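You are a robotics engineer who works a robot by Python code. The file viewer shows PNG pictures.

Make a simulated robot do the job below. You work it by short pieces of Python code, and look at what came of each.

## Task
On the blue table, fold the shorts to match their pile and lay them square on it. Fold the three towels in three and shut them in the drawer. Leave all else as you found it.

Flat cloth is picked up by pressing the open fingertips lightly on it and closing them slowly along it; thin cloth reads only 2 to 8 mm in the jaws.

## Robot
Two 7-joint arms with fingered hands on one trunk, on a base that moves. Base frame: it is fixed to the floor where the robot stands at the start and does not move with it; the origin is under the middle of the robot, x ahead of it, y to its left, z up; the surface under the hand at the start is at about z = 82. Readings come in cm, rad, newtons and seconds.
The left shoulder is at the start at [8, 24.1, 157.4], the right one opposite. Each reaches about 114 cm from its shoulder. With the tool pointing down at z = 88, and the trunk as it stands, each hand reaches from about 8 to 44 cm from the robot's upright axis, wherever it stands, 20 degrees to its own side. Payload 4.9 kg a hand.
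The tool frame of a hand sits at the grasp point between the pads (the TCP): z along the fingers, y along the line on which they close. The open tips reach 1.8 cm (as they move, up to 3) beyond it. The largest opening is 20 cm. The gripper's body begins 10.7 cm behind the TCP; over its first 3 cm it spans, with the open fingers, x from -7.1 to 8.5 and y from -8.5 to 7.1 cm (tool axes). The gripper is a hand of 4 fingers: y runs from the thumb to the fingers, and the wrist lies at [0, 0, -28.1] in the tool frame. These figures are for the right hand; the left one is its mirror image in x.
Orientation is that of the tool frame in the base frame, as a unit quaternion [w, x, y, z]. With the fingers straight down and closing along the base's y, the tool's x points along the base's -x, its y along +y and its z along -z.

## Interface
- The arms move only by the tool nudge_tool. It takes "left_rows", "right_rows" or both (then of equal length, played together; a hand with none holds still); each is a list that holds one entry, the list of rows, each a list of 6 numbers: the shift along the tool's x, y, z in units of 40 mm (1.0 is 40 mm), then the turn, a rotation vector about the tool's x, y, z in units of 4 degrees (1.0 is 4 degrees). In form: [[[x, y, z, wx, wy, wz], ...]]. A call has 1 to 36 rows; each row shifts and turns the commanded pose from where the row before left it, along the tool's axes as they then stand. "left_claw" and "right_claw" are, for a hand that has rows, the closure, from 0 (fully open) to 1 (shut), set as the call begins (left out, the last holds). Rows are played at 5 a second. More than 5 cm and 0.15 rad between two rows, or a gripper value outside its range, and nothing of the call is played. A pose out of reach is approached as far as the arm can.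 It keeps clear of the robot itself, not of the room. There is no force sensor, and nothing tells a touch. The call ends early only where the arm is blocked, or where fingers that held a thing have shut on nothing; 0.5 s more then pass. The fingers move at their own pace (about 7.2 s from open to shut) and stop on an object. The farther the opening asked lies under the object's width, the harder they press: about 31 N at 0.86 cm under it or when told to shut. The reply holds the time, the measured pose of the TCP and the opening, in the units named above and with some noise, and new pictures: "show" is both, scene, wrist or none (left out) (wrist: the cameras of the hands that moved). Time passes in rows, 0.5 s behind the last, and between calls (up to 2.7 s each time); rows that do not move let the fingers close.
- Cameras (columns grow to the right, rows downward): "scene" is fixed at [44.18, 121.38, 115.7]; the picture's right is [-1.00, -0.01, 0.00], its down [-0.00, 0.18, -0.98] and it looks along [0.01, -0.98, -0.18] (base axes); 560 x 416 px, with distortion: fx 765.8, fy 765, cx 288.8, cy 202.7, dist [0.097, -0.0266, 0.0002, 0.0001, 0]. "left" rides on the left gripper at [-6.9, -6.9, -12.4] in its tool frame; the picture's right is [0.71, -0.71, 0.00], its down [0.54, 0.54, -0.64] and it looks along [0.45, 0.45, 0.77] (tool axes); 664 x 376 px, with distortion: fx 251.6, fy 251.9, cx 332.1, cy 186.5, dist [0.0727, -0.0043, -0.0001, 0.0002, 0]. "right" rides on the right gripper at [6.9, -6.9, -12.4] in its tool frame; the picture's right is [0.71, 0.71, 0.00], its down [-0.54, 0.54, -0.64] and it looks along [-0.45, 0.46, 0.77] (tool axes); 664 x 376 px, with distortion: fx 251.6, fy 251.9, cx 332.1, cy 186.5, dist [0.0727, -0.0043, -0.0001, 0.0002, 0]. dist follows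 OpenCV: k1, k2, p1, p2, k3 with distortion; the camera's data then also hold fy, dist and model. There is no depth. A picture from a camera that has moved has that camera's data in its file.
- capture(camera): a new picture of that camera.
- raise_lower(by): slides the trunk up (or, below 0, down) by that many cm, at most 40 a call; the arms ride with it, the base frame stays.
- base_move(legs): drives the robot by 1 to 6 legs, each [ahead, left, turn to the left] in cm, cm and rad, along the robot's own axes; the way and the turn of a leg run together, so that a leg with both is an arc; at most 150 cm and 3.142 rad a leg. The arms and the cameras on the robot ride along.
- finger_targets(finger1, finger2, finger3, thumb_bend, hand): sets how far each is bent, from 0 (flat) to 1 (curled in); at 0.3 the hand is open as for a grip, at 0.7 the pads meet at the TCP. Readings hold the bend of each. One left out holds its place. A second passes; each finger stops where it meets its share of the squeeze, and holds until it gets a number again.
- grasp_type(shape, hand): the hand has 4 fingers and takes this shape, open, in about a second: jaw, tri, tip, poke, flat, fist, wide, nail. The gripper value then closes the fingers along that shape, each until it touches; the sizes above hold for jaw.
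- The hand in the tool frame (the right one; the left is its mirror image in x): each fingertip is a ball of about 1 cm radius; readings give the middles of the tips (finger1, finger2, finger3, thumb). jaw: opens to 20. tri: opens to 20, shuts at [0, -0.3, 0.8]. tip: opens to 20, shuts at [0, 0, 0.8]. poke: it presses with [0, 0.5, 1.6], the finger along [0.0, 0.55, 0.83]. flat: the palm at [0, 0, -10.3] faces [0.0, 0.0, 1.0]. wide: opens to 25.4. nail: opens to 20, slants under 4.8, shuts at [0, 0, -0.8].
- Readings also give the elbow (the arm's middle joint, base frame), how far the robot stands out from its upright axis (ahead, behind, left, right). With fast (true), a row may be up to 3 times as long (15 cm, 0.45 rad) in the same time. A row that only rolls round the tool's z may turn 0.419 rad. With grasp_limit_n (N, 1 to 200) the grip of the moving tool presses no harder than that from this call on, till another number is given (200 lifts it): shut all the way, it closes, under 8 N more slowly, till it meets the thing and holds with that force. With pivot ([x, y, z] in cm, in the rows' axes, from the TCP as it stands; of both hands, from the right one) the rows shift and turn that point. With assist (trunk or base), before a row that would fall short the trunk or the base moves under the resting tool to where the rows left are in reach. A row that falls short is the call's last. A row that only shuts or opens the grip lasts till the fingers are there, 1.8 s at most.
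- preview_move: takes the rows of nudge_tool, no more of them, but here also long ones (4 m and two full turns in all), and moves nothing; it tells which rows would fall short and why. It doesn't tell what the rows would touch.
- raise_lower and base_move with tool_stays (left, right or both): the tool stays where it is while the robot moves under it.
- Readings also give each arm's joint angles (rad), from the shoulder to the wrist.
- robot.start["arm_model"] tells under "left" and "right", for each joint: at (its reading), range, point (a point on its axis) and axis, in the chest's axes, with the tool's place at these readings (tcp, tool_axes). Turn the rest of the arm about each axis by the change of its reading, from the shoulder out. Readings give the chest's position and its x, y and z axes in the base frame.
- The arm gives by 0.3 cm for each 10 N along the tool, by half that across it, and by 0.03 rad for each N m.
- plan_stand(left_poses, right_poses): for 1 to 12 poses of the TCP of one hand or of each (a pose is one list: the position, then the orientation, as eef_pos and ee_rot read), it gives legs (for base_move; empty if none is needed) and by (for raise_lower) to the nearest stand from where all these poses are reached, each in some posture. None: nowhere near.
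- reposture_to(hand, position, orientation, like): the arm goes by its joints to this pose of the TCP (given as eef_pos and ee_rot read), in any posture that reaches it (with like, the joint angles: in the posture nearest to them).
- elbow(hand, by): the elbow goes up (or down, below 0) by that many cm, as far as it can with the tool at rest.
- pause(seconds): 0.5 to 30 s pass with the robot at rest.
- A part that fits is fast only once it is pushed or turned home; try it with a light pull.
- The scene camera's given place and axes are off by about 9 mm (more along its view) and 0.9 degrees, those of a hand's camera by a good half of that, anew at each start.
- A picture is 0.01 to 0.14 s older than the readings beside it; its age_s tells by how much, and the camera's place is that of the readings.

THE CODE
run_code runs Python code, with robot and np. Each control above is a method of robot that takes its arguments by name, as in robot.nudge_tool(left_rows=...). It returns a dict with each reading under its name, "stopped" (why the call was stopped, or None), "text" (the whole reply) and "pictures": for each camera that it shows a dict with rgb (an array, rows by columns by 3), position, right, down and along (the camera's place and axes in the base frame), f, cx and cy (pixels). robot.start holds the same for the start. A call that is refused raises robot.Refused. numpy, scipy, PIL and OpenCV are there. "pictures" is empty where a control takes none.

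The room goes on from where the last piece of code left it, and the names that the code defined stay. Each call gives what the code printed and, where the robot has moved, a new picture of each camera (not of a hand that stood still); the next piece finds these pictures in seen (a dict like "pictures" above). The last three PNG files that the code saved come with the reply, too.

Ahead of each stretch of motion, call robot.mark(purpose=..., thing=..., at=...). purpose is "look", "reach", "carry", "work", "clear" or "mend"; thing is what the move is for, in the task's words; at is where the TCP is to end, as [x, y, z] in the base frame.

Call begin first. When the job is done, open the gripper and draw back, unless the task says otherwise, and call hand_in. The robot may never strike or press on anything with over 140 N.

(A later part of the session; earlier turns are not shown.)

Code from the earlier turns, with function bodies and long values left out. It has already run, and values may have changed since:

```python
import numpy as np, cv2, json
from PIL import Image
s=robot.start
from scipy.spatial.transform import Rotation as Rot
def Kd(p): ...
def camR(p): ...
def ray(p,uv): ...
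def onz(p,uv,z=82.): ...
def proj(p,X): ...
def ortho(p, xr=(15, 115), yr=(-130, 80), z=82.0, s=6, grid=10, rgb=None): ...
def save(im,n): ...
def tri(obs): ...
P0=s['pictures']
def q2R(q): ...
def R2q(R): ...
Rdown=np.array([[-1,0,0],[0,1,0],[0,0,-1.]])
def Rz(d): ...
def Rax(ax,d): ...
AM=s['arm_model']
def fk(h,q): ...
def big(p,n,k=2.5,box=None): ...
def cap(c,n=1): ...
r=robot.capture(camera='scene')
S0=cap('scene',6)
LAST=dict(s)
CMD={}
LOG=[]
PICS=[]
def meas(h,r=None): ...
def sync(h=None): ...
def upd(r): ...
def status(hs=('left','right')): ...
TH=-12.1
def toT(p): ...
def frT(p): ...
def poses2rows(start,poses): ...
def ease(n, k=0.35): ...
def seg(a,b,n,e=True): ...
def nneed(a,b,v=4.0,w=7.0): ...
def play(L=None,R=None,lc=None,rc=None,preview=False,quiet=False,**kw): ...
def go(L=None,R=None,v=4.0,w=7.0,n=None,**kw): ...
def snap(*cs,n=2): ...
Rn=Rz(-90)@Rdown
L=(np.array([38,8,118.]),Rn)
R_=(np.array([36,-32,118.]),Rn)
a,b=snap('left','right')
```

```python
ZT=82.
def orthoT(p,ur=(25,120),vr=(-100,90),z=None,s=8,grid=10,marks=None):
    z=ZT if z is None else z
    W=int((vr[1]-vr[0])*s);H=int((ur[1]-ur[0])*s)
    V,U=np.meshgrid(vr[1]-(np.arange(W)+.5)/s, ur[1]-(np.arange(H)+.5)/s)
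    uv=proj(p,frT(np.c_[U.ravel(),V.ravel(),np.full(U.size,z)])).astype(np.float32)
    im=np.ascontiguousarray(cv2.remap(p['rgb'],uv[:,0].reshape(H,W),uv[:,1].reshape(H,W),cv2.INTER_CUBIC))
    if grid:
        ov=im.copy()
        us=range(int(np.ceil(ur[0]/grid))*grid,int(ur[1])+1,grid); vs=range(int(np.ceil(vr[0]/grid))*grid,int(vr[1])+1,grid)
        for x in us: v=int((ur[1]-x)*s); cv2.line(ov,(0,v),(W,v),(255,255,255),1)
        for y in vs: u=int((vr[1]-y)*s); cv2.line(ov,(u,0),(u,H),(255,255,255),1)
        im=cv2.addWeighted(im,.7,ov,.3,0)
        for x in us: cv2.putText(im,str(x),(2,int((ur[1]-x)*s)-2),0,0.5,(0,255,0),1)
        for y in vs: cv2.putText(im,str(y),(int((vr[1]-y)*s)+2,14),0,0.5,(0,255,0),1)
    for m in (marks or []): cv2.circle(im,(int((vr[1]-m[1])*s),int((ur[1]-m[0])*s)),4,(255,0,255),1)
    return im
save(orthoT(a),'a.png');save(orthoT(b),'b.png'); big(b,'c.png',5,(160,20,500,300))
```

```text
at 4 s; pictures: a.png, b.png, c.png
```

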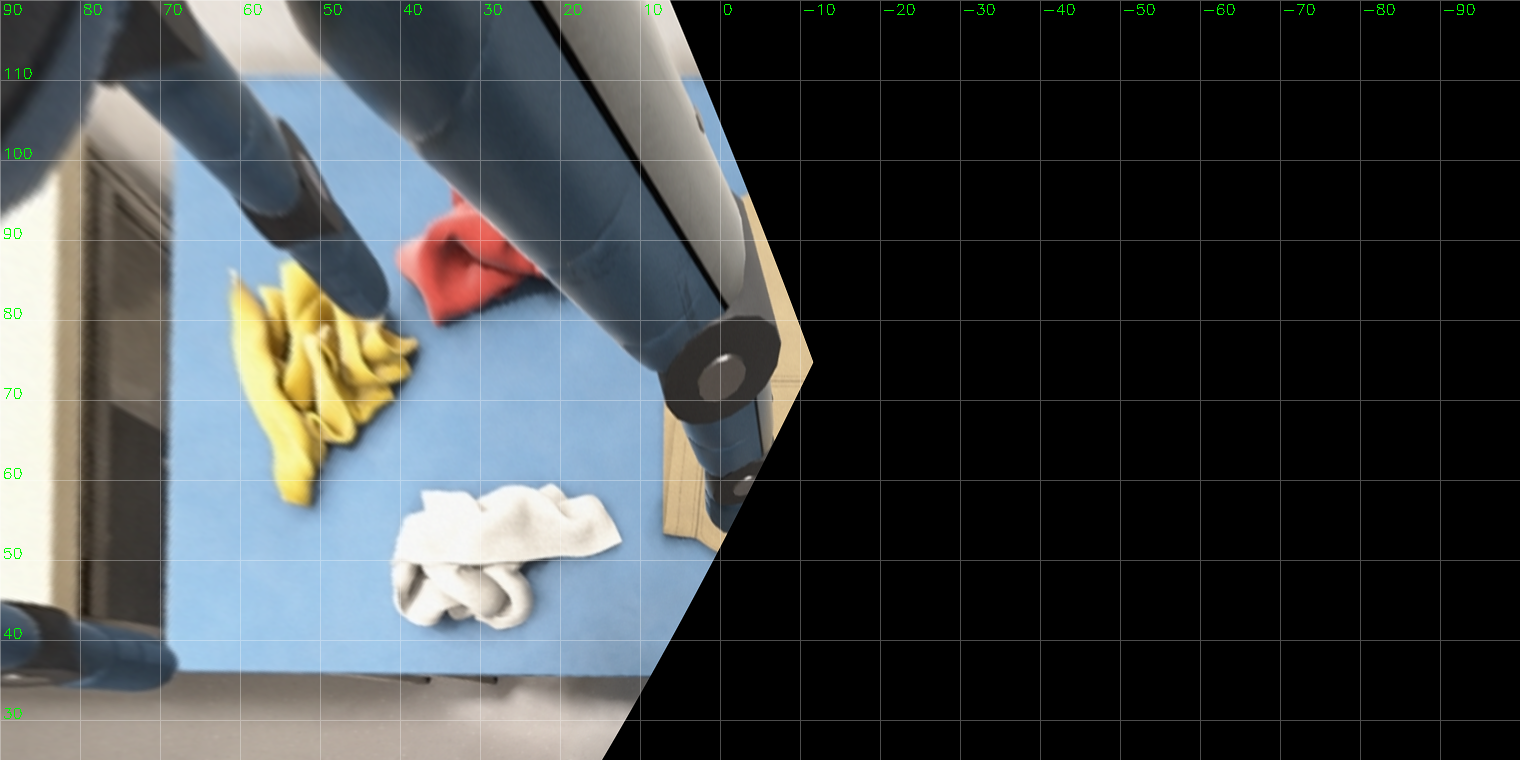

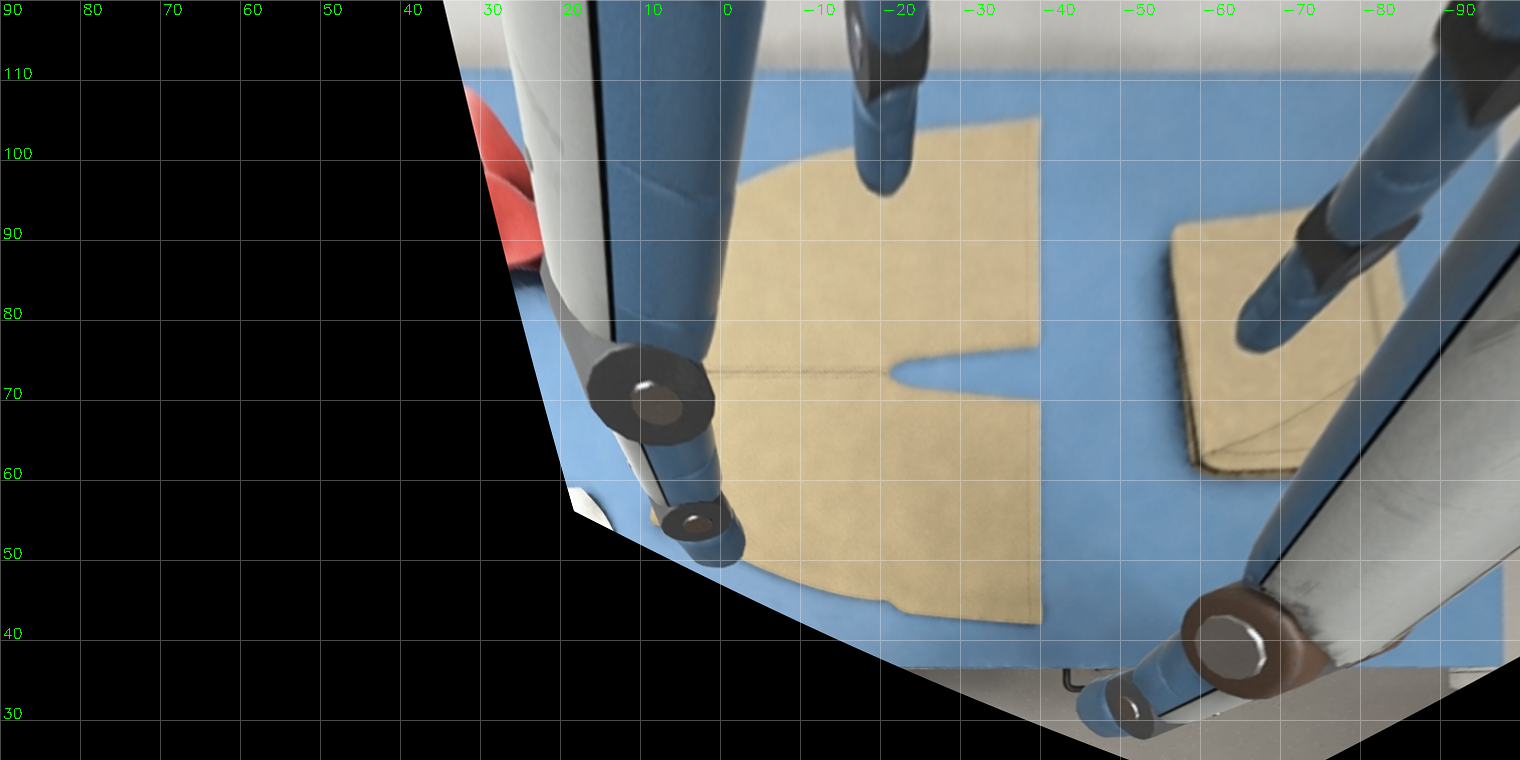

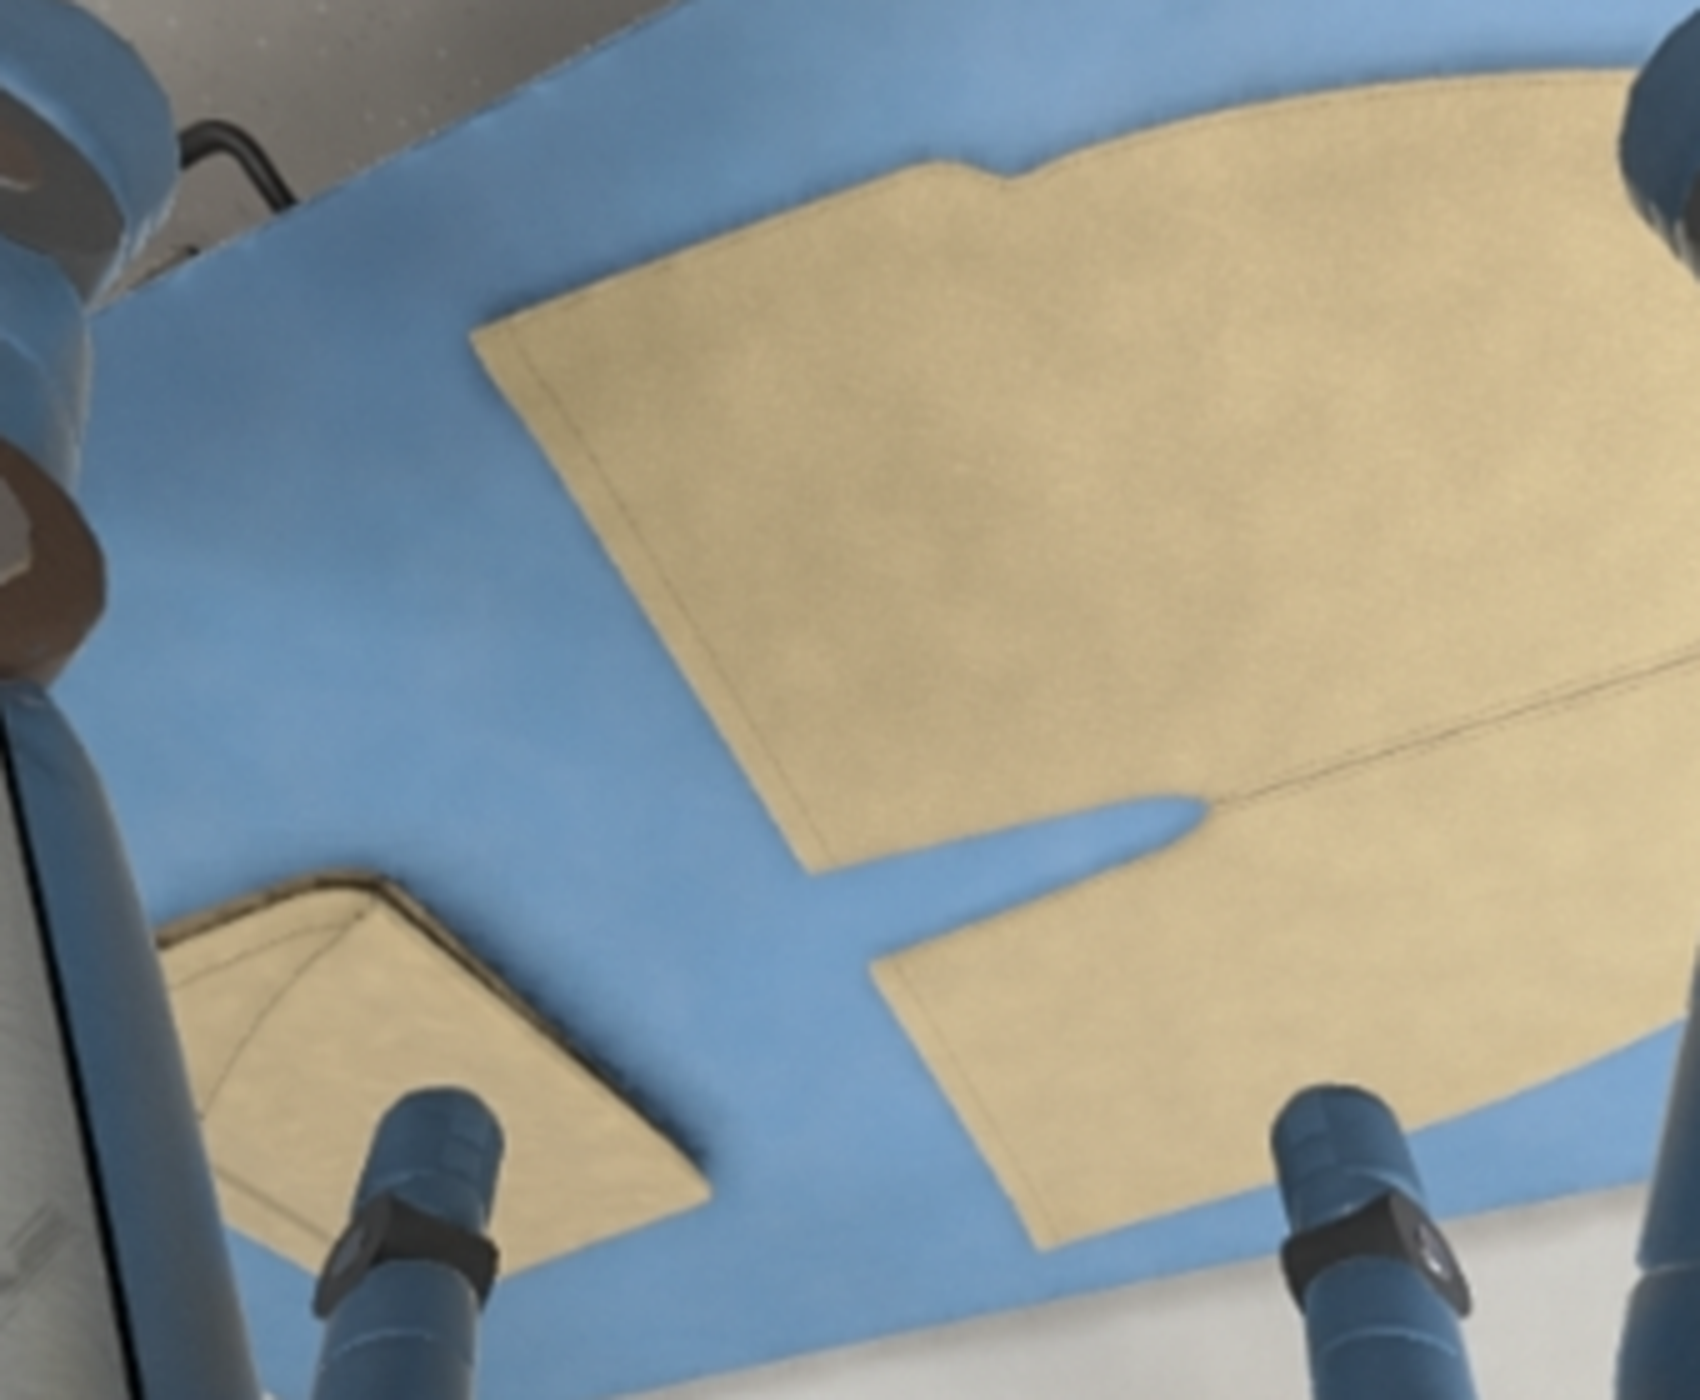

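```python
S=PICS[0]
print('floor line',toT(onz(S,[(400,321),(430,323),(550,331)],0)))
vb=toT(onz(S,[(430,323)],0))[0,1]
def onv(p,uv,v):
    r=toT(ray(p,uv));o=toT(p['position']);return o+r*((v-o[1])/r[:,1])[:,None]
def onu(p,uv,u):
    r=toT(ray(p,uv));o=toT(p['position']);return o+r*((u-o[0])/r[:,0])[:,None]
print('room corner',onv(S,[(262,120)],vb))
print('table corners',toT(onz(S,[(167.5,179),(408,186)],82)))
# handle near corner
X,e=tri([(S,(170+1400/6,160+668/6)),(b,(160+215/5,20+128/5))]);print('handle',toT(X),e)
X,e=tri([(S,(170+115/6,160+200/6)),(b,(160+712/5,20+1193/5))]);print('pile far-left',toT(X),e)
X,e=tri([(S,(170+752/6,160+215/6)),(b,(160+375/5,20+905/5))]);print('pile near-left',toT(X),e)
X,e=tri([(PICS[2],(906/2.5,102/2.5)),(b,(160+470/5,20+334/5))]);print('hem near corner',toT(X),e)
X,e=tri([(PICS[2],(52/2.5,680/2.5)),(b,(160+1042/5,20+1251/5))]);print('hem far corner',toT(X),e)
X,e=tri([(PICS[1],(793/2.5,92/2.5)),(a,(216.5,54))]);print('waist near corner',toT(X),e)
print(fk('left',np.zeros(7))[:2])
qq=np.array([-0.9,-0.6,1.0,2.1,0.5,-1.7,0.3]);print(fk('left',qq)[0],fk('right',qq)[0])
```

```text
floor line [[ 4.32164887e+01 -2.13532626e+02  1.42108547e-14]
 [ 2.97299507e+01 -2.13965774e+02  0.00000000e+00]
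 [-2.17789821e+01 -2.16003528e+02  0.00000000e+00]]
room corner [[ 108.38440205 -213.96577433   91.28795934]]
table corners [[104.62758939 -87.9426679   82.        ]
 [ 32.71316292 -90.24984221  82.        ]]
handle [ 32.26493427 -51.19352998  67.29794396] [array([-7.1, -0.1]), array([-6.7, -8.5])]
pile far-left [ 86.11069197 -53.92323632  84.74120941] [array([-3.4, -3.7]), array([-1.5, -4.3])]
pile near-left [ 59.99186918 -58.16143398  84.22120256] [array([-5.7, -3.1]), array([-3.6, -6.2])]
hem near corner [ 41.47539555 -39.43129064  83.80202996] [array([-2.6,  3.3]), array([-1.4, -1.5])]
hem far corner [103.88579675 -39.24845039  82.83261051] [array([-3.1,  1.1]), array([ 0.3, -0.9])]
waist near corner [53.47206752  7.26118827 81.76934897] [array([ 2.6, -1.1]), array([0.9, 1.8])]
(array([   7.93311382,   24.20461659, -114.11737605]), array([[-1.36368149e-04,  1.00000647e+00,  1.95947770e-03],
       [ 9.99999407e-01,  1.52544769e-04, -2.81522202e-03],
       [-2.81547094e-03,  1.95904937e-03, -1.00000590e+00]]))
[ 38.08664122  43.76001415 -63.53203505] [ 38.09413931 -43.242782   -63.28844327]
at 4 s; pictures: none, as the robot has not moved
```

```python
from scipy.optimize import least_squares
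LIM=np.array(AM['left']['range'])
def chest(base=None,cz=None):
    if base is None:
        return np.array(LAST['chest position']), np.array(LAST['chest axes']).T
    p=frT([base[0],base[1],cz]); return p, Rz(TH+(base[2] if len(base)>2 else 0))
def ik(h,p,R,q0=None,ch=None,wreg=0.3,qref=None):
    cp,cR=ch or chest(); pl=cR.T@(np.array(p)-cp); Rl=cR.T@R
    q0=np.array([-0.9,-0.6,1.0,1.8,0.5,-1.3,0.]) if q0 is None else np.array(q0)
    qref=q0 if qref is None else qref
    mid=LIM.mean(1);half=(LIM[:,1]-LIM[:,0])/2
    def f(q):
        a,b,_=fk(h,q); return np.r_[(a-pl)*3,Rot.from_matrix(Rl.T@b).as_rotvec()*100,wreg*(q-qref),1.5*((q-mid)/half)**7]
    r=least_squares(f,np.clip(q0,LIM[:,0]+1e-3,LIM[:,1]-1e-3),bounds=(LIM[:,0],LIM[:,1]))
    a,b,pts=fk(h,r.x)
    return r.x,np.linalg.norm(a-pl),np.degrees(Rot.from_matrix(Rl.T@b).magnitude()),np.min(np.minimum(r.x-LIM[:,0],LIM[:,1]-r.x)),cR@pts[3]+cp
def ori(yaw=0,pitch=0,roll=0):
    # yaw 0: tool y (thumb->finger) along +u; pitch>0: fingers point away (+u); roll>0: fingers point to +v
    return Rz(TH)@Rax([1,0,0],roll)@Rax([0,1,0],-pitch)@Rz(yaw-90)@Rdown
def PT(u,v,z,yaw=0,pitch=0,roll=0): return (frT([u,v,z]),ori(yaw,pitch,roll))
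for ub,cz in((16,137),(18,140),(20,142)):
  ch=chest((ub,-16),cz); print('stand',ub,cz)
  for h,pts in(('right',[(102,-37.5,84,0),(102,-37.5,92,0),(73,-37.5,108,15),(48,-37.5,92,30),(44,-37.5,85,30),(44,-37.5,85,0)]),('left',[(91,5,84,0),(73,5,101,15),(56,5,85,30)])):
    q=None
    for u,v,z,pi in pts:
        q,e,er,m,el=ik(h,*PT(u,v,z,0,pi),q0=q,ch=ch); print(h,(u,v,z,pi),q.round(2),'err %.1f %.1f margin %.2f'%(e,er,m),toT(el).round())
```

```text
stand 16 137
right (102, -37.5, 84, 0) [-0.33  0.97  0.82  0.82 -0.65 -1.6  -0.24] err 0.0 0.0 margin 0.41 [ 61. -30. 114.]
right (102, -37.5, 92, 0) [-0.49  1.23  1.37  0.96 -1.18 -1.54 -0.44] err 0.0 0.0 margin 0.47 [ 63. -23. 123.]
right (73, -37.5, 108, 15) [-1.14  1.57  1.62  2.32 -1.29 -1.44 -1.2 ] err 0.0 0.0 margin 0.25 [ 46.  -1. 137.]
right (48, -37.5, 92, 30) [-1.84  1.15  2.57  2.57 -0.1  -1.19 -1.08] err 9.1 3.1 margin 0.00 [ 15.  -1. 116.]
right (44, -37.5, 85, 30) [-1.87  1.15  2.57  2.57 -0.21 -1.24 -1.02] err 6.6 7.7 margin 0.00 [ 14.  -1. 115.]
right (44, -37.5, 85, 0) [-1.47  1.23  2.38  2.57 -0.73 -1.48 -1.28] err 0.8 0.8 margin 0.00 [ 31.   1. 119.]
left (91, 5, 84, 0) [-0.75  0.99  1.4   1.37 -0.98 -1.6  -0.57] err 0.0 0.0 margin 0.41 [ 54. -14. 113.]
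left (73, 5, 101, 15) [-1.18  1.41  1.72  2.29 -1.12 -1.45 -1.15] err 0.0 0.0 margin 0.27 [ 44. -31. 130.]
left (56, 5, 85, 30) [-1.55  1.23  2.51  2.55 -0.08 -1.28 -1.37] err 0.0 0.0 margin 0.02 [ 27. -33. 119.]
stand 18 140
right (102, -37.5, 84, 0) [-0.36  0.9   0.83  0.88 -0.61 -1.59 -0.25] err 0.0 0.0 margin 0.42 [ 61. -30. 115.]
right (102, -37.5, 92, 0) [-0.53  1.17  1.37  1.03 -1.13 -1.53 -0.47] err 0.0 0.0 margin 0.48 [ 64. -22. 124.]
right (73, -37.5, 108, 15) [-1.16  1.52  1.69  2.36 -1.21 -1.44 -1.23] err 0.0 0.0 margin 0.20 [ 47.  -0. 137.]
right (48, -37.5, 92, 30) [-1.87  1.15  2.57  2.57 -0.16 -1.21 -1.04] err 7.8 5.1 margin 0.00 [ 16.  -1. 118.]
right (44, -37.5, 85, 30) [-1.87  1.16  2.57  2.57 -0.25 -1.25 -1.01] err 7.2 10.2 margin 0.00 [ 16.  -1. 119.]
right (44, -37.5, 85, 0) [-1.51  1.21  2.5   2.56 -0.6  -1.45 -1.29] err 0.0 0.0 margin 0.01 [ 31.   1. 121.]
left (91, 5, 84, 0) [-0.78  0.92  1.4   1.4  -0.9  -1.6  -0.55] err 0.0 0.0 margin 0.41 [ 54. -14. 113.]
left (73, 5, 101, 15) [-1.21  1.35  1.78  2.32 -1.03 -1.46 -1.15] err 0.0 0.0 margin 0.24 [ 45. -31. 130.]
left (56, 5, 85, 30) [-1.74  1.11  2.57  2.5  -0.05 -1.25 -1.16] err 0.6 0.8 margin 0.00 [ 21. -30. 117.]
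stand 20 142
right (102, -37.5, 84, 0) [-0.4   0.85  0.87  0.96 -0.61 -1.59 -0.27] err 0.0 0.0 margin 0.42 [ 62. -29. 115.]
right (102, -37.5, 92, 0) [-0.58  1.14  1.4   1.11 -1.11 -1.52 -0.51] err 0.0 0.0 margin 0.49 [ 64. -21. 124.]
right (73, -37.5, 108, 15) [-1.18  1.49  1.74  2.41 -1.15 -1.44 -1.26] err 0.0 0.0 margin 0.16 [ 48.   0. 138.]
right (48, -37.5, 92, 30) [-1.87  1.16  2.57  2.57 -0.2  -1.21 -1.03] err 7.6 7.2 margin 0.00 [ 18.  -1. 121.]
right (44, -37.5, 85, 30) [-1.87  1.17  2.57  2.57 -0.29 -1.26 -1.  ] err 8.5 12.2 margin 0.00 [ 18.  -1. 121.]
right (44, -37.5, 85, 0) [-1.66  1.13  2.57  2.54 -0.52 -1.5  -1.16] err 0.3 0.4 margin 0.00 [ 26.  -1. 120.]
left (91, 5, 84, 0) [-0.82  0.86  1.42  1.44 -0.86 -1.6  -0.55] err 0.0 0.0 margin 0.41 [ 54. -14. 114.]
left (73, 5, 101, 15) [-1.25  1.31  1.84  2.36 -0.96 -1.46 -1.16] err 0.0 0.0 margin 0.21 [ 45. -31. 130.]
left (56, 5, 85, 30) [-1.79  1.09  2.57  2.48 -0.1  -1.23 -1.09] err 2.1 3.0 margin 0.00 [ 22. -29. 118.]
at 4 s; pictures: none, as the robot has not moved
```

```python
QO=np.array([0.8,0.9,-1.3,1.6,0.9,-1.4,0.3])
for ub,cz in((16,137),(18,142),(20,146)):
  ch=chest((ub,-16),cz); print('stand',ub,cz)
  for h,pts in(('right',[(102,-37.5,84,0),(102,-37.5,92,0),(73,-37.5,108,15),(48,-37.5,92,20),(44,-37.5,85,20),(44,-37.5,85,0)]),('left',[(91,5,84,0),(73,5,101,15),(56,5,85,30)])):
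    q=QO
    for u,v,z,pi in pts:
        q,e,er,m,el=ik(h,*PT(u,v,z,0,pi),q0=q,ch=ch,qref=QO); print(h,(u,v,z,pi),q.round(2),'err %.1f %.1f margin %.2f'%(e,er,m),toT(el).round())
```

```text
stand 16 137
right (102, -37.5, 84, 0) [ 0.38  1.15 -1.37  0.82  1.14 -1.42  0.43] err 0.0 0.0 margin 0.58 [ 64. -51. 120.]
right (102, -37.5, 92, 0) [ 0.44  1.29 -1.49  0.96  1.3  -1.47  0.52] err 0.0 0.0 margin 0.53 [ 64. -54. 125.]
right (73, -37.5, 108, 15) [ 1.03  1.56 -1.62  2.32  1.28 -1.47  1.3 ] err 0.0 0.0 margin 0.25 [ 50. -76. 136.]
right (48, -37.5, 92, 20) [ 1.31  1.1  -2.3   2.57  0.48 -1.61  1.41] err 7.6 5.5 margin 0.00 [ 37. -76. 115.]
right (44, -37.5, 85, 20) [ 1.34  1.12 -2.57  2.57  0.23 -1.53  1.51] err 4.7 4.0 margin 0.00 [ 35. -77. 114.]
right (44, -37.5, 85, 0) [ 1.33  1.16 -2.37  2.57  0.71 -1.55  1.42] err 0.8 0.8 margin 0.00 [ 36. -78. 117.]
left (91, 5, 84, 0) [ 0.66  1.15 -1.61  1.37  1.16 -1.46  0.75] err 0.0 0.0 margin 0.55 [ 59.  30. 118.]
left (73, 5, 101, 15) [ 1.01  1.44 -1.74  2.29  1.11 -1.47  1.32] err 0.0 0.0 margin 0.27 [ 51.  44. 130.]
left (56, 5, 85, 30) [ 1.36  1.1  -2.49  2.55  0.05 -1.48  1.46] err 0.0 0.0 margin 0.02 [ 34.  45. 114.]
stand 18 142
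right (102, -37.5, 84, 0) [ 0.39  1.07 -1.35  0.83  1.06 -1.39  0.43] err 0.0 0.0 margin 0.62 [ 64. -51. 122.]
right (102, -37.5, 92, 0) [ 0.47  1.2  -1.47  1.    1.21 -1.45  0.54] err 0.0 0.0 margin 0.55 [ 65. -55. 126.]
right (73, -37.5, 108, 15) [ 1.05  1.47 -1.72  2.36  1.15 -1.47  1.33] err 0.0 0.0 margin 0.21 [ 51. -76. 137.]
right (48, -37.5, 92, 20) [ 1.37  1.12 -2.57  2.57  0.19 -1.51  1.49] err 5.4 1.8 margin 0.00 [ 36. -77. 120.]
right (44, -37.5, 85, 20) [ 1.32  1.12 -2.57  2.57  0.28 -1.54  1.53] err 4.7 6.7 margin 0.00 [ 38. -77. 119.]
right (44, -37.5, 85, 0) [ 1.39  1.12 -2.52  2.52  0.56 -1.49  1.41] err 0.0 0.0 margin 0.04 [ 35. -77. 120.]
left (91, 5, 84, 0) [ 0.68  1.04 -1.61  1.37  1.06 -1.44  0.73] err 0.0 0.0 margin 0.56 [ 58.  30. 119.]
left (73, 5, 101, 15) [ 1.04  1.33 -1.82  2.31  0.97 -1.49  1.31] err 0.0 0.0 margin 0.26 [ 51.  44. 130.]
left (56, 5, 85, 30) [ 1.36  1.07 -2.57  2.46  0.   -1.43  1.49] err 1.1 1.5 margin 0.00 [ 36.  45. 117.]
stand 20 146
right (102, -37.5, 84, 0) [ 0.41  1.   -1.35  0.85  1.   -1.36  0.44] err 0.0 0.0 margin 0.65 [ 64. -51. 123.]
right (102, -37.5, 92, 0) [ 0.5   1.13 -1.47  1.04  1.14 -1.43  0.55] err 0.0 0.0 margin 0.57 [ 65. -56. 127.]
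right (73, -37.5, 108, 15) [ 1.08  1.4  -1.8   2.38  1.03 -1.48  1.34] err 0.0 0.0 margin 0.18 [ 52. -77. 138.]
right (48, -37.5, 92, 20) [ 1.35  1.12 -2.57  2.57  0.24 -1.52  1.5 ] err 3.6 4.5 margin 0.00 [ 38. -77. 123.]
right (44, -37.5, 85, 20) [ 1.26  1.09 -2.57  2.49  0.32 -1.54  1.57] err 6.8 9.5 margin 0.00 [ 42. -75. 122.]
right (44, -37.5, 85, 0) [ 1.43  1.06 -2.57  2.44  0.53 -1.48  1.35] err 1.3 1.8 margin 0.00 [ 35. -76. 121.]
left (91, 5, 84, 0) [ 0.71  0.96 -1.61  1.37  0.97 -1.43  0.72] err 0.0 0.0 margin 0.58 [ 58.  29. 120.]
left (73, 5, 101, 15) [ 1.09  1.23 -1.9   2.32  0.85 -1.5   1.3 ] err 0.0 0.0 margin 0.25 [ 51.  44. 130.]
left (56, 5, 85, 30) [ 1.33  1.04 -2.57  2.39  0.04 -1.41  1.49] err 3.0 4.4 margin 0.00 [ 39.  44. 120.]
at 4 s; pictures: none, as the robot has not moved
```

```python
def baseT():
    x,y,hd=LAST['robot x, y, heading']; p=toT([x,y,0]); return np.array([p[0],p[1],np.degrees(hd)-TH])
def leg_to(u,v,dh=0,frm=None):
    x,y,hd=frm if frm is not None else LAST['robot x, y, heading']; t=frT([u,v,0]); th=np.radians(TH+dh)-hd
    d=Rz(-np.degrees(hd))@(t-np.array([x,y,0]))
    if abs(th)>1e-3:
        d=Rz(-np.degrees(th/2))@d*((th/2)/np.sin(th/2))
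    return [float(d[0]),float(d[1]),float(th)]
def drive(u,v,dh=0,**kw):
    r=upd(robot.base_move(legs=[leg_to(u,v,dh)],**kw)); 
    sync(); status(); print('baseT',baseT().round(2)); return r
def lift(by,**kw):
    r=upd(robot.raise_lower(by=by,**kw)); sync(); status(); return r
sync()
robot.mark(purpose='reach',thing='shorts',at=frT([52,-47,116]).round(1).tolist())
drive(16,-14)
S,a,b=snap('scene','left','right',n=3)
save(orthoT(a),'a.png');save(orthoT(b),'b.png')
```

```text
left pos [ 51.93 -18.07 117.3 ] T [ 54.56  -6.78 117.3 ] err [0. 0. 0.] rot err deg 0.0 w 19.99 q [-1.703, 1.278, 1.815, 2.475, -1.197, -1.656, -0.733] elbow [15.0, -36.7, 143.5]
right pos [ 41.12 -57.64 115.51] T [ 52.29 -47.74 115.51] err [0. 0. 0.] rot err deg 0.0 w 19.99 q [-1.426, -0.881, 1.321, 2.567, 0.981, -2.019, 0.641] elbow [7.3, -75.6, 128.1]
t 6.1 stopped None base [12.74, -17.34, -0.211] chest [13.04, -17.89, 157.34]
baseT [ 1.609e+01 -1.428e+01  1.000e-02]
at 6 s; pictures: scene, right, left, a.png, b.png
```

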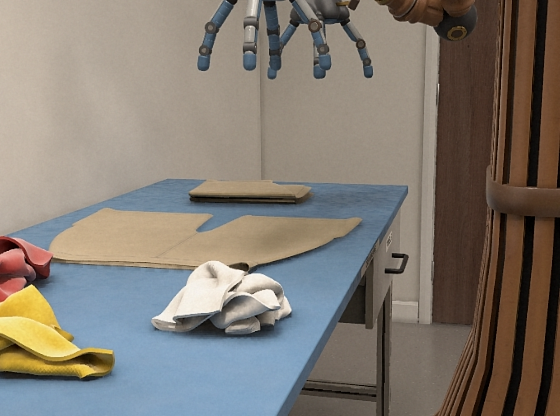

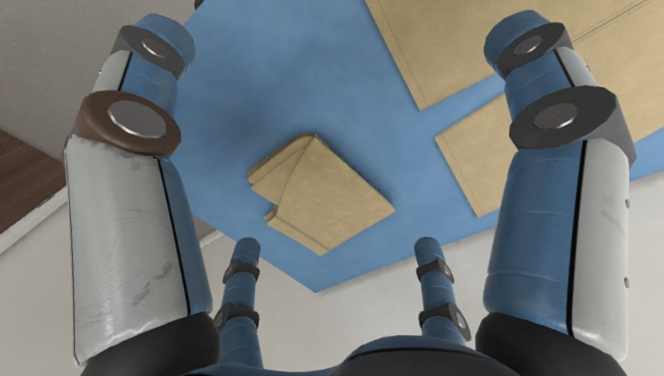

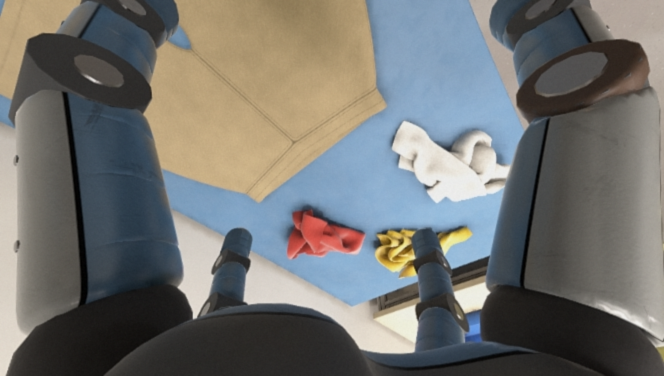

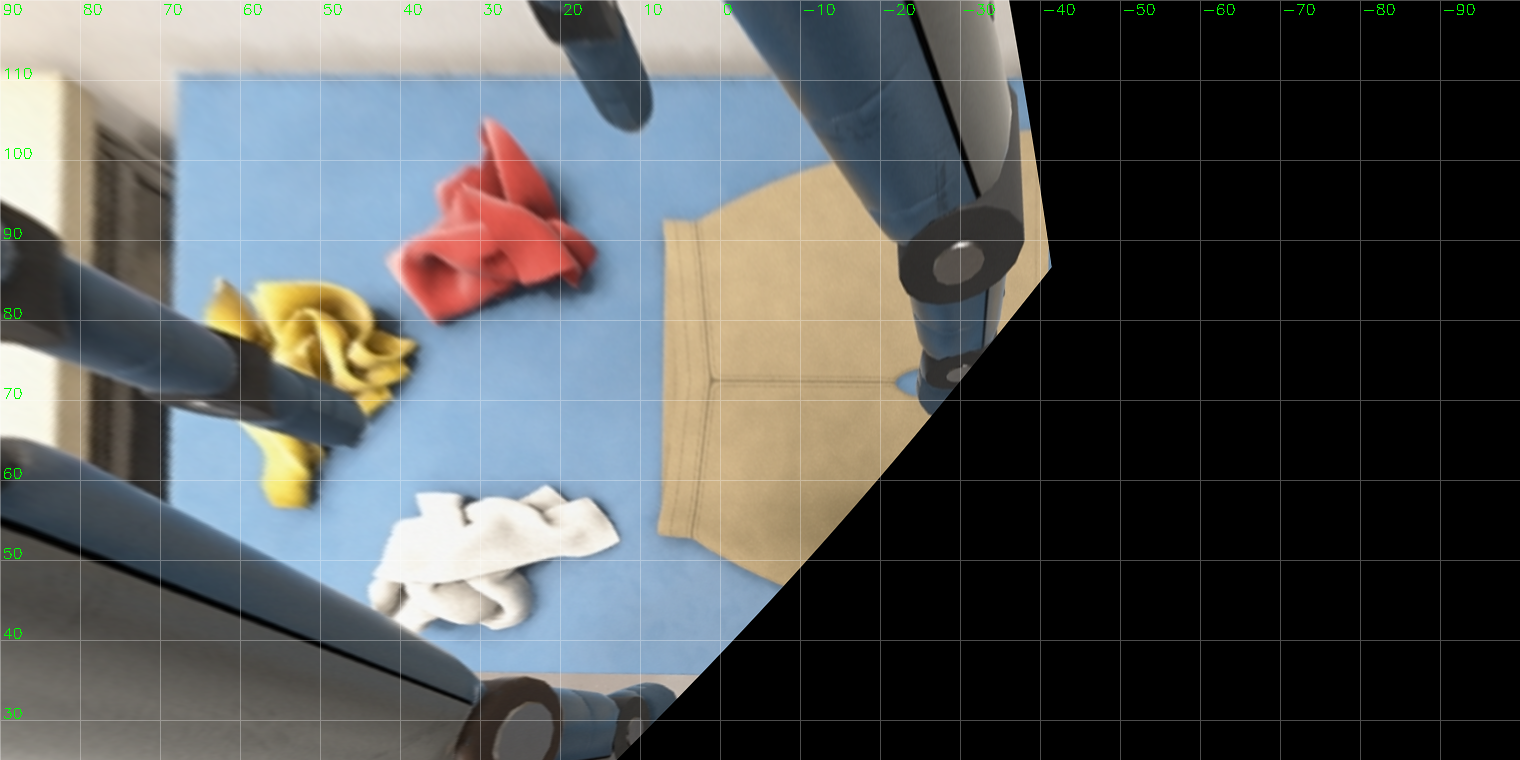

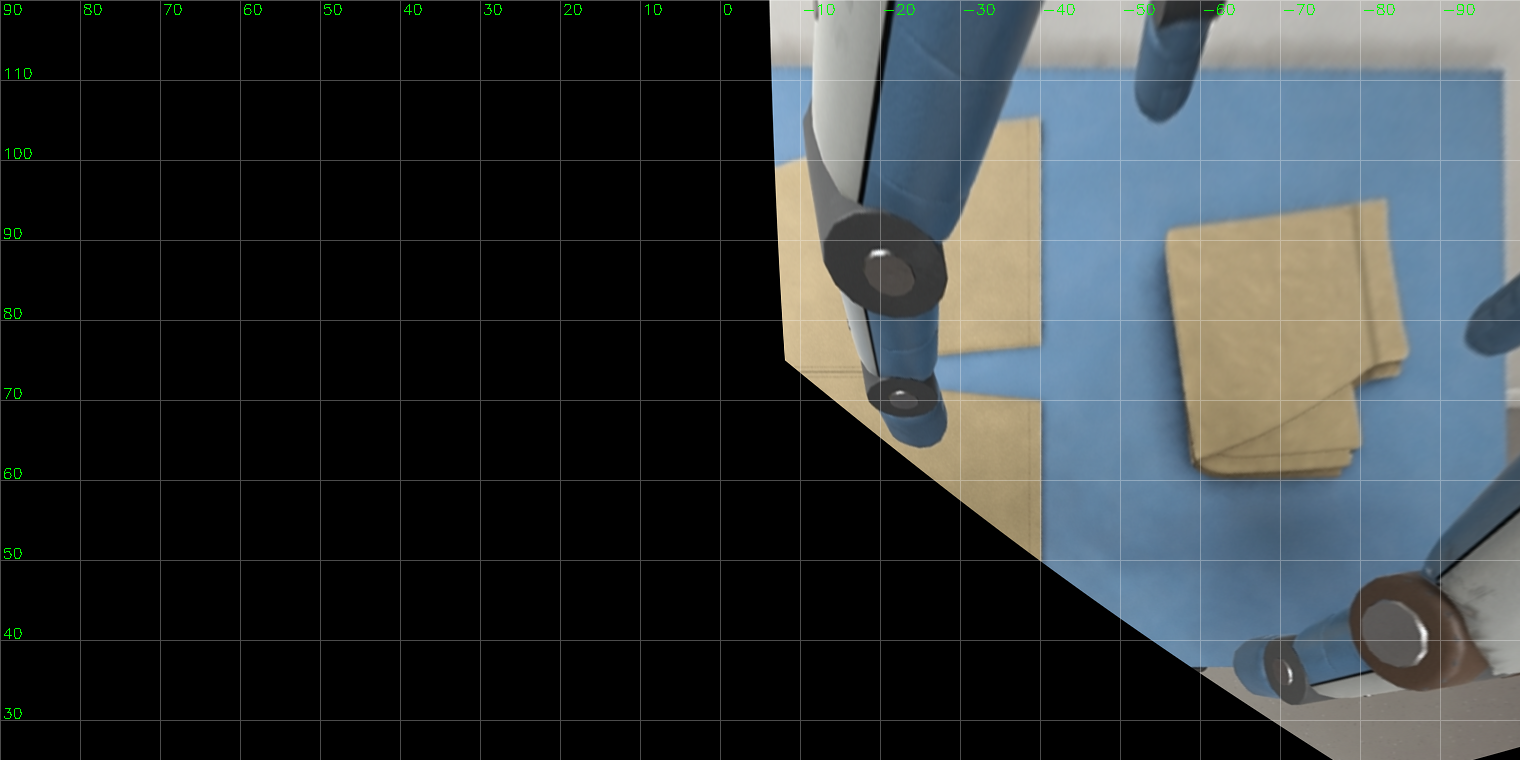

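```python
big(b,'a.png',8,(220,110,420,270))
save(orthoT(b,(50,100),(-95,-45),z=85,s=22,grid=5),'b.png')
big(S,'c.png',10,(175,165,325,215))
```

```text
at 6 s; pictures: a.png, b.png, c.png
```

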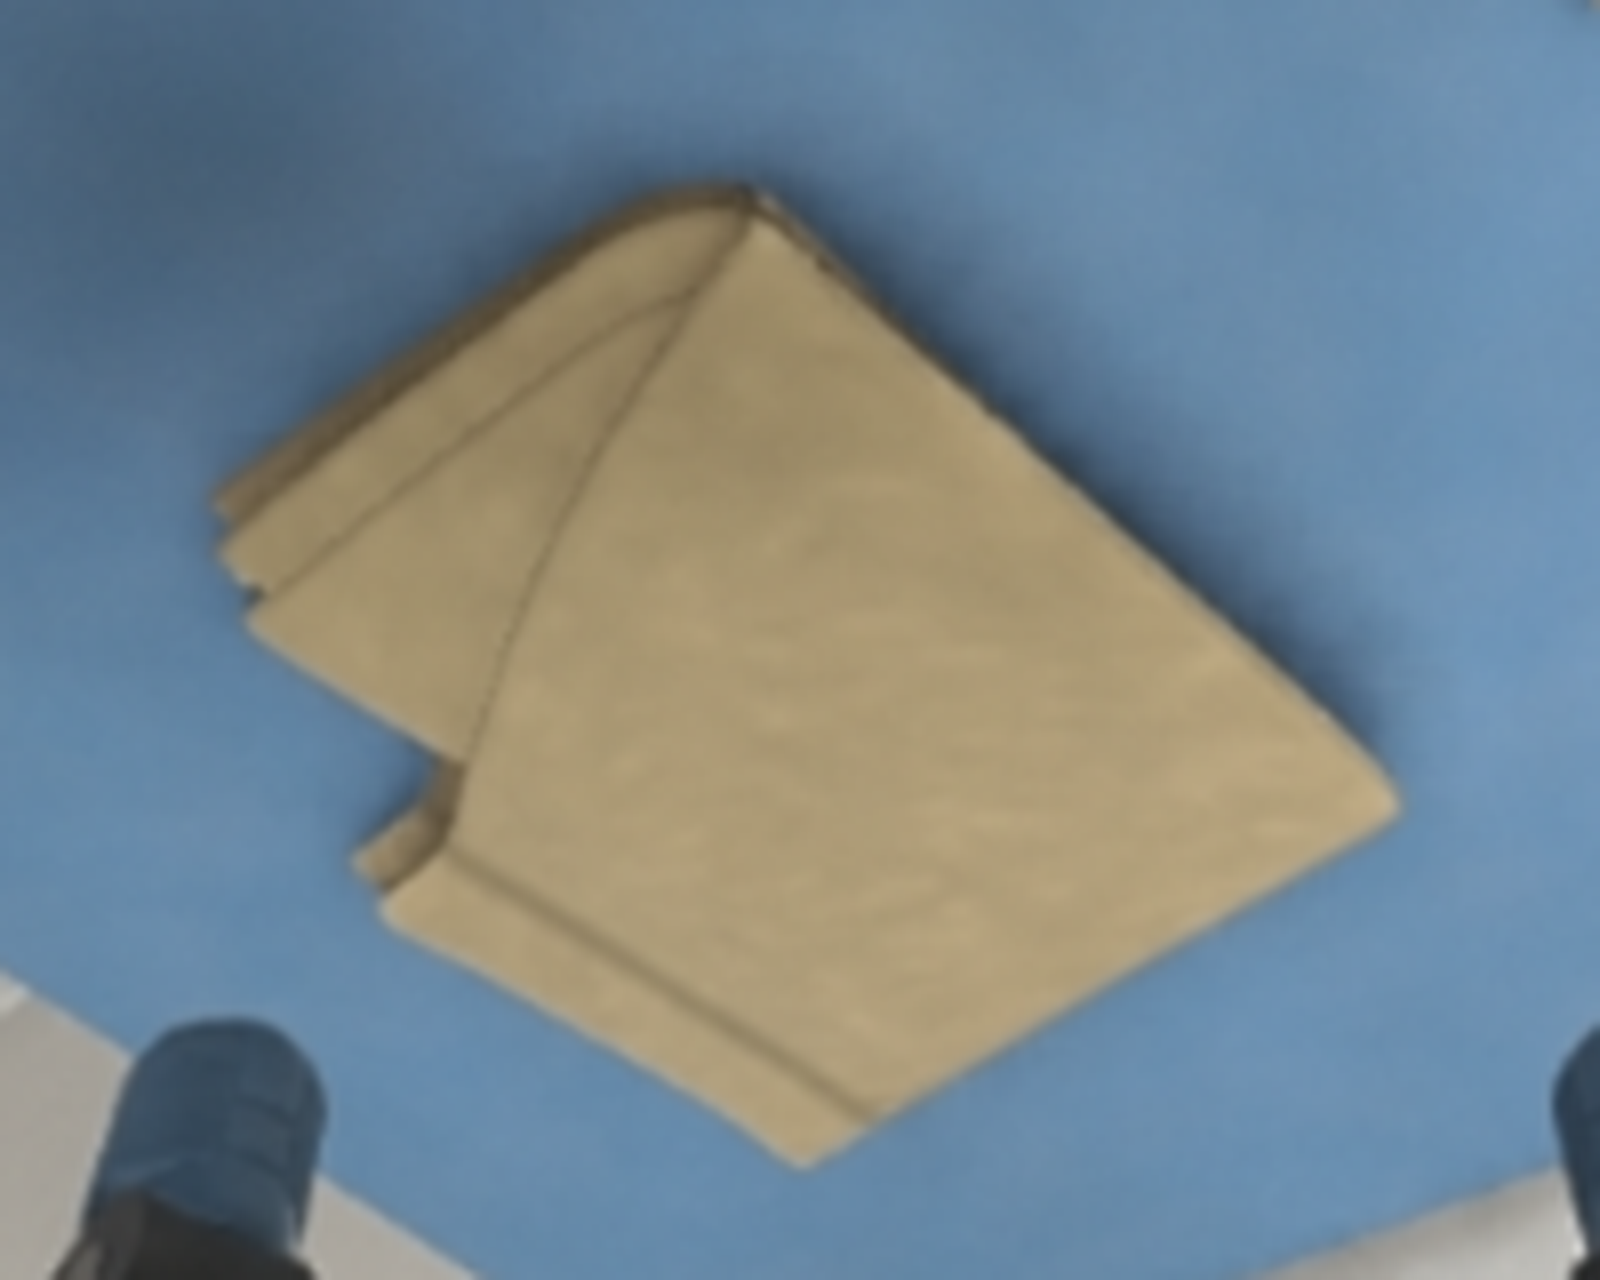

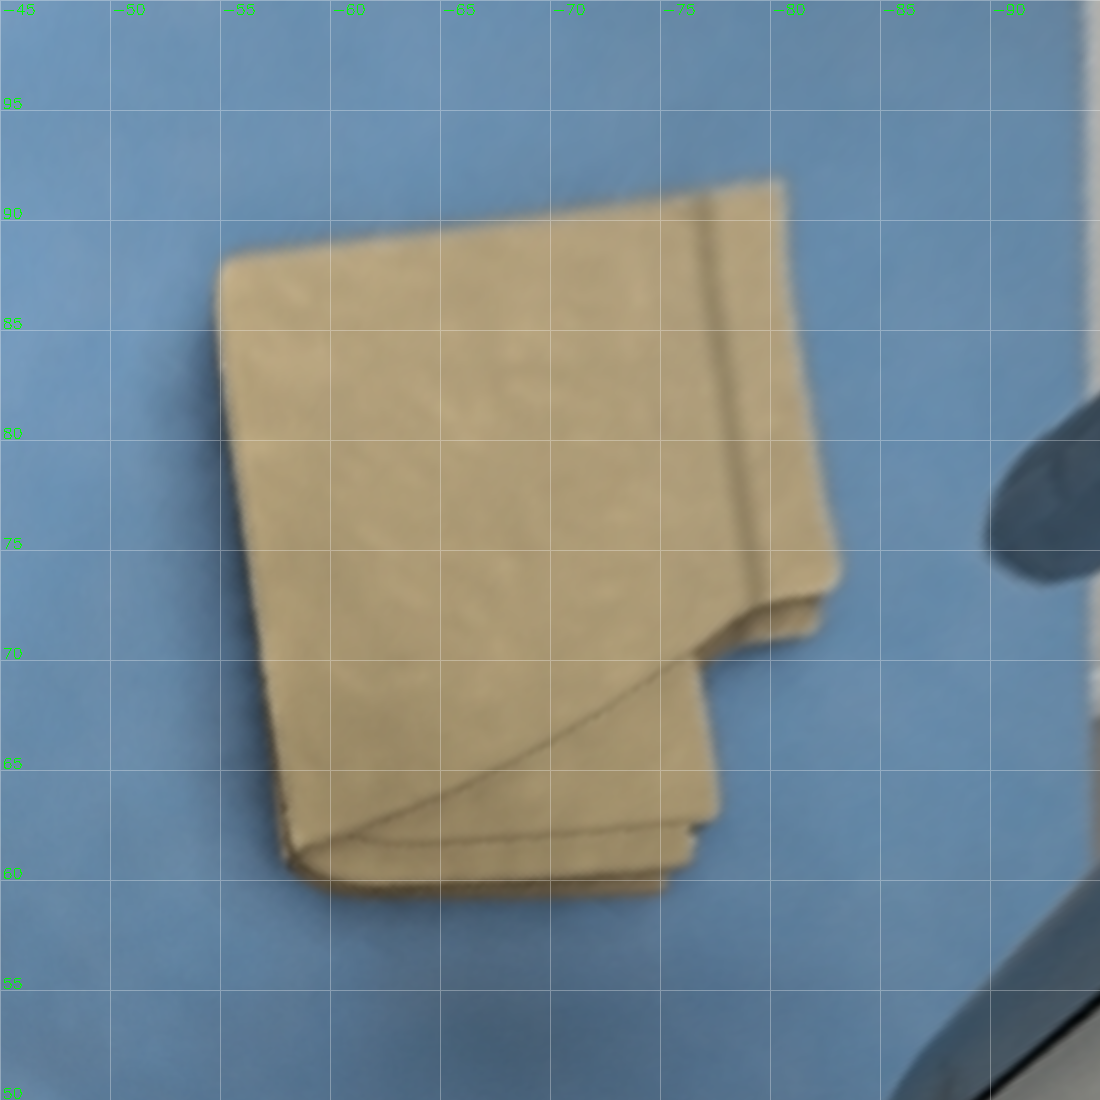

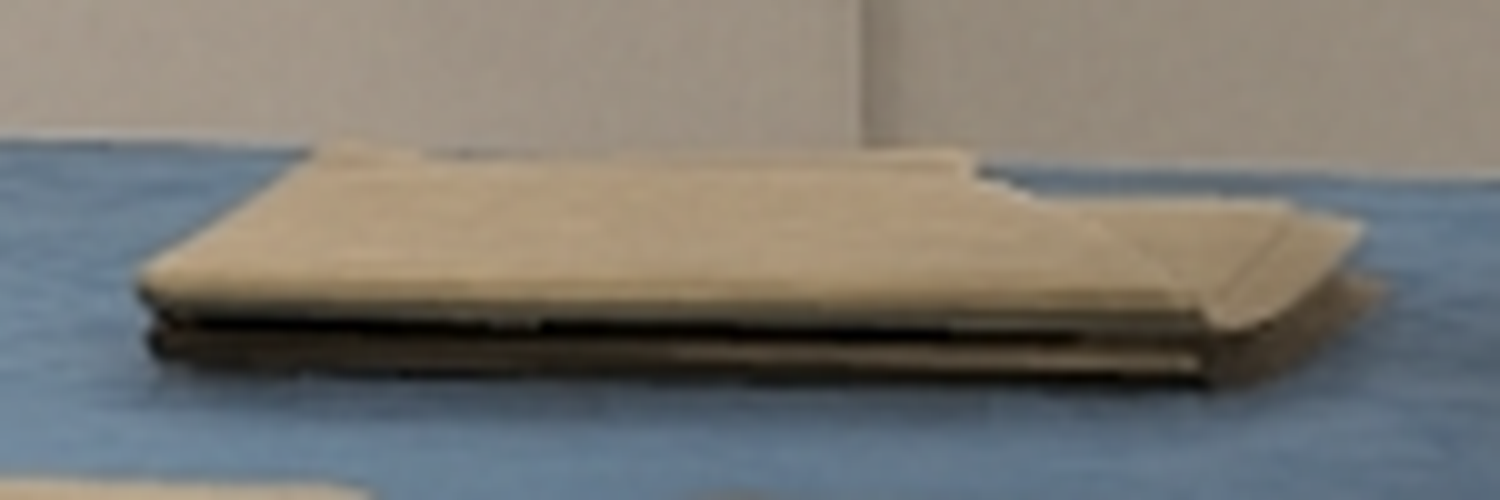

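```python
FT={'A':(42,-40,82.5),'B':(70,-40,82.3),'C':(76.8,-40,82.3),'D':(105,-40,82.5),'E':(73,-21.5,82.3),'F':(53.3,7.5,82.5),'G':(92.5,7,82.5),'I':(72.6,1.2,82.5),'TFR':(111,-98,82),'TFL':(111,68,82),'PFL':(88.5,-55,84.7),'PFR':(92,-80.5,84.7)}
def tiles(items,name,r=14,k=7,nc=8):
    T=[]
    for p,uv,lab in items:
        x0,y0=int(round(uv[0]))-r,int(round(uv[1]))-r
        im=Image.fromarray(p['rgb']).crop((x0,y0,x0+2*r,y0+2*r)).resize((2*r*k,2*r*k),Image.BICUBIC); im=np.array(im)
        c=(int((uv[0]-x0+.5)*k),int((uv[1]-y0+.5)*k)); cv2.drawMarker(im,c,(255,0,0),cv2.MARKER_CROSS,9,1)
        cv2.putText(im,lab,(2,14),0,0.5,(0,255,0),1); cv2.rectangle(im,(0,0),(im.shape[1]-1,im.shape[0]-1),(0,0,0),1);T.append(im)
    while len(T)%nc: T.append(np.zeros_like(T[0]))
    save(np.vstack([np.hstack(T[i:i+nc]) for i in range(0,len(T),nc)]),name)
items=[]
for p in PICS:
    if p['id']==0: continue
    for n,X in FT.items():
        uv=proj(p,frT(X))[0]; H,W=p['rgb'].shape[:2]
        if 4<uv[0]<W-4 and 2<uv[1]<H-4: items.append((p,uv,'%d %s'%(p['id'],n)))
tiles(items,'a.png',nc=9)
print([(p['id'],p['cam']) for p in PICS],len(items))
```

```text
[(0, 'scene'), (1, 'left'), (2, 'right'), (3, 'left'), (4, 'right'), (5, 'scene'), (6, 'left'), (7, 'right')] 47
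at 6 s; pictures: a.png
```

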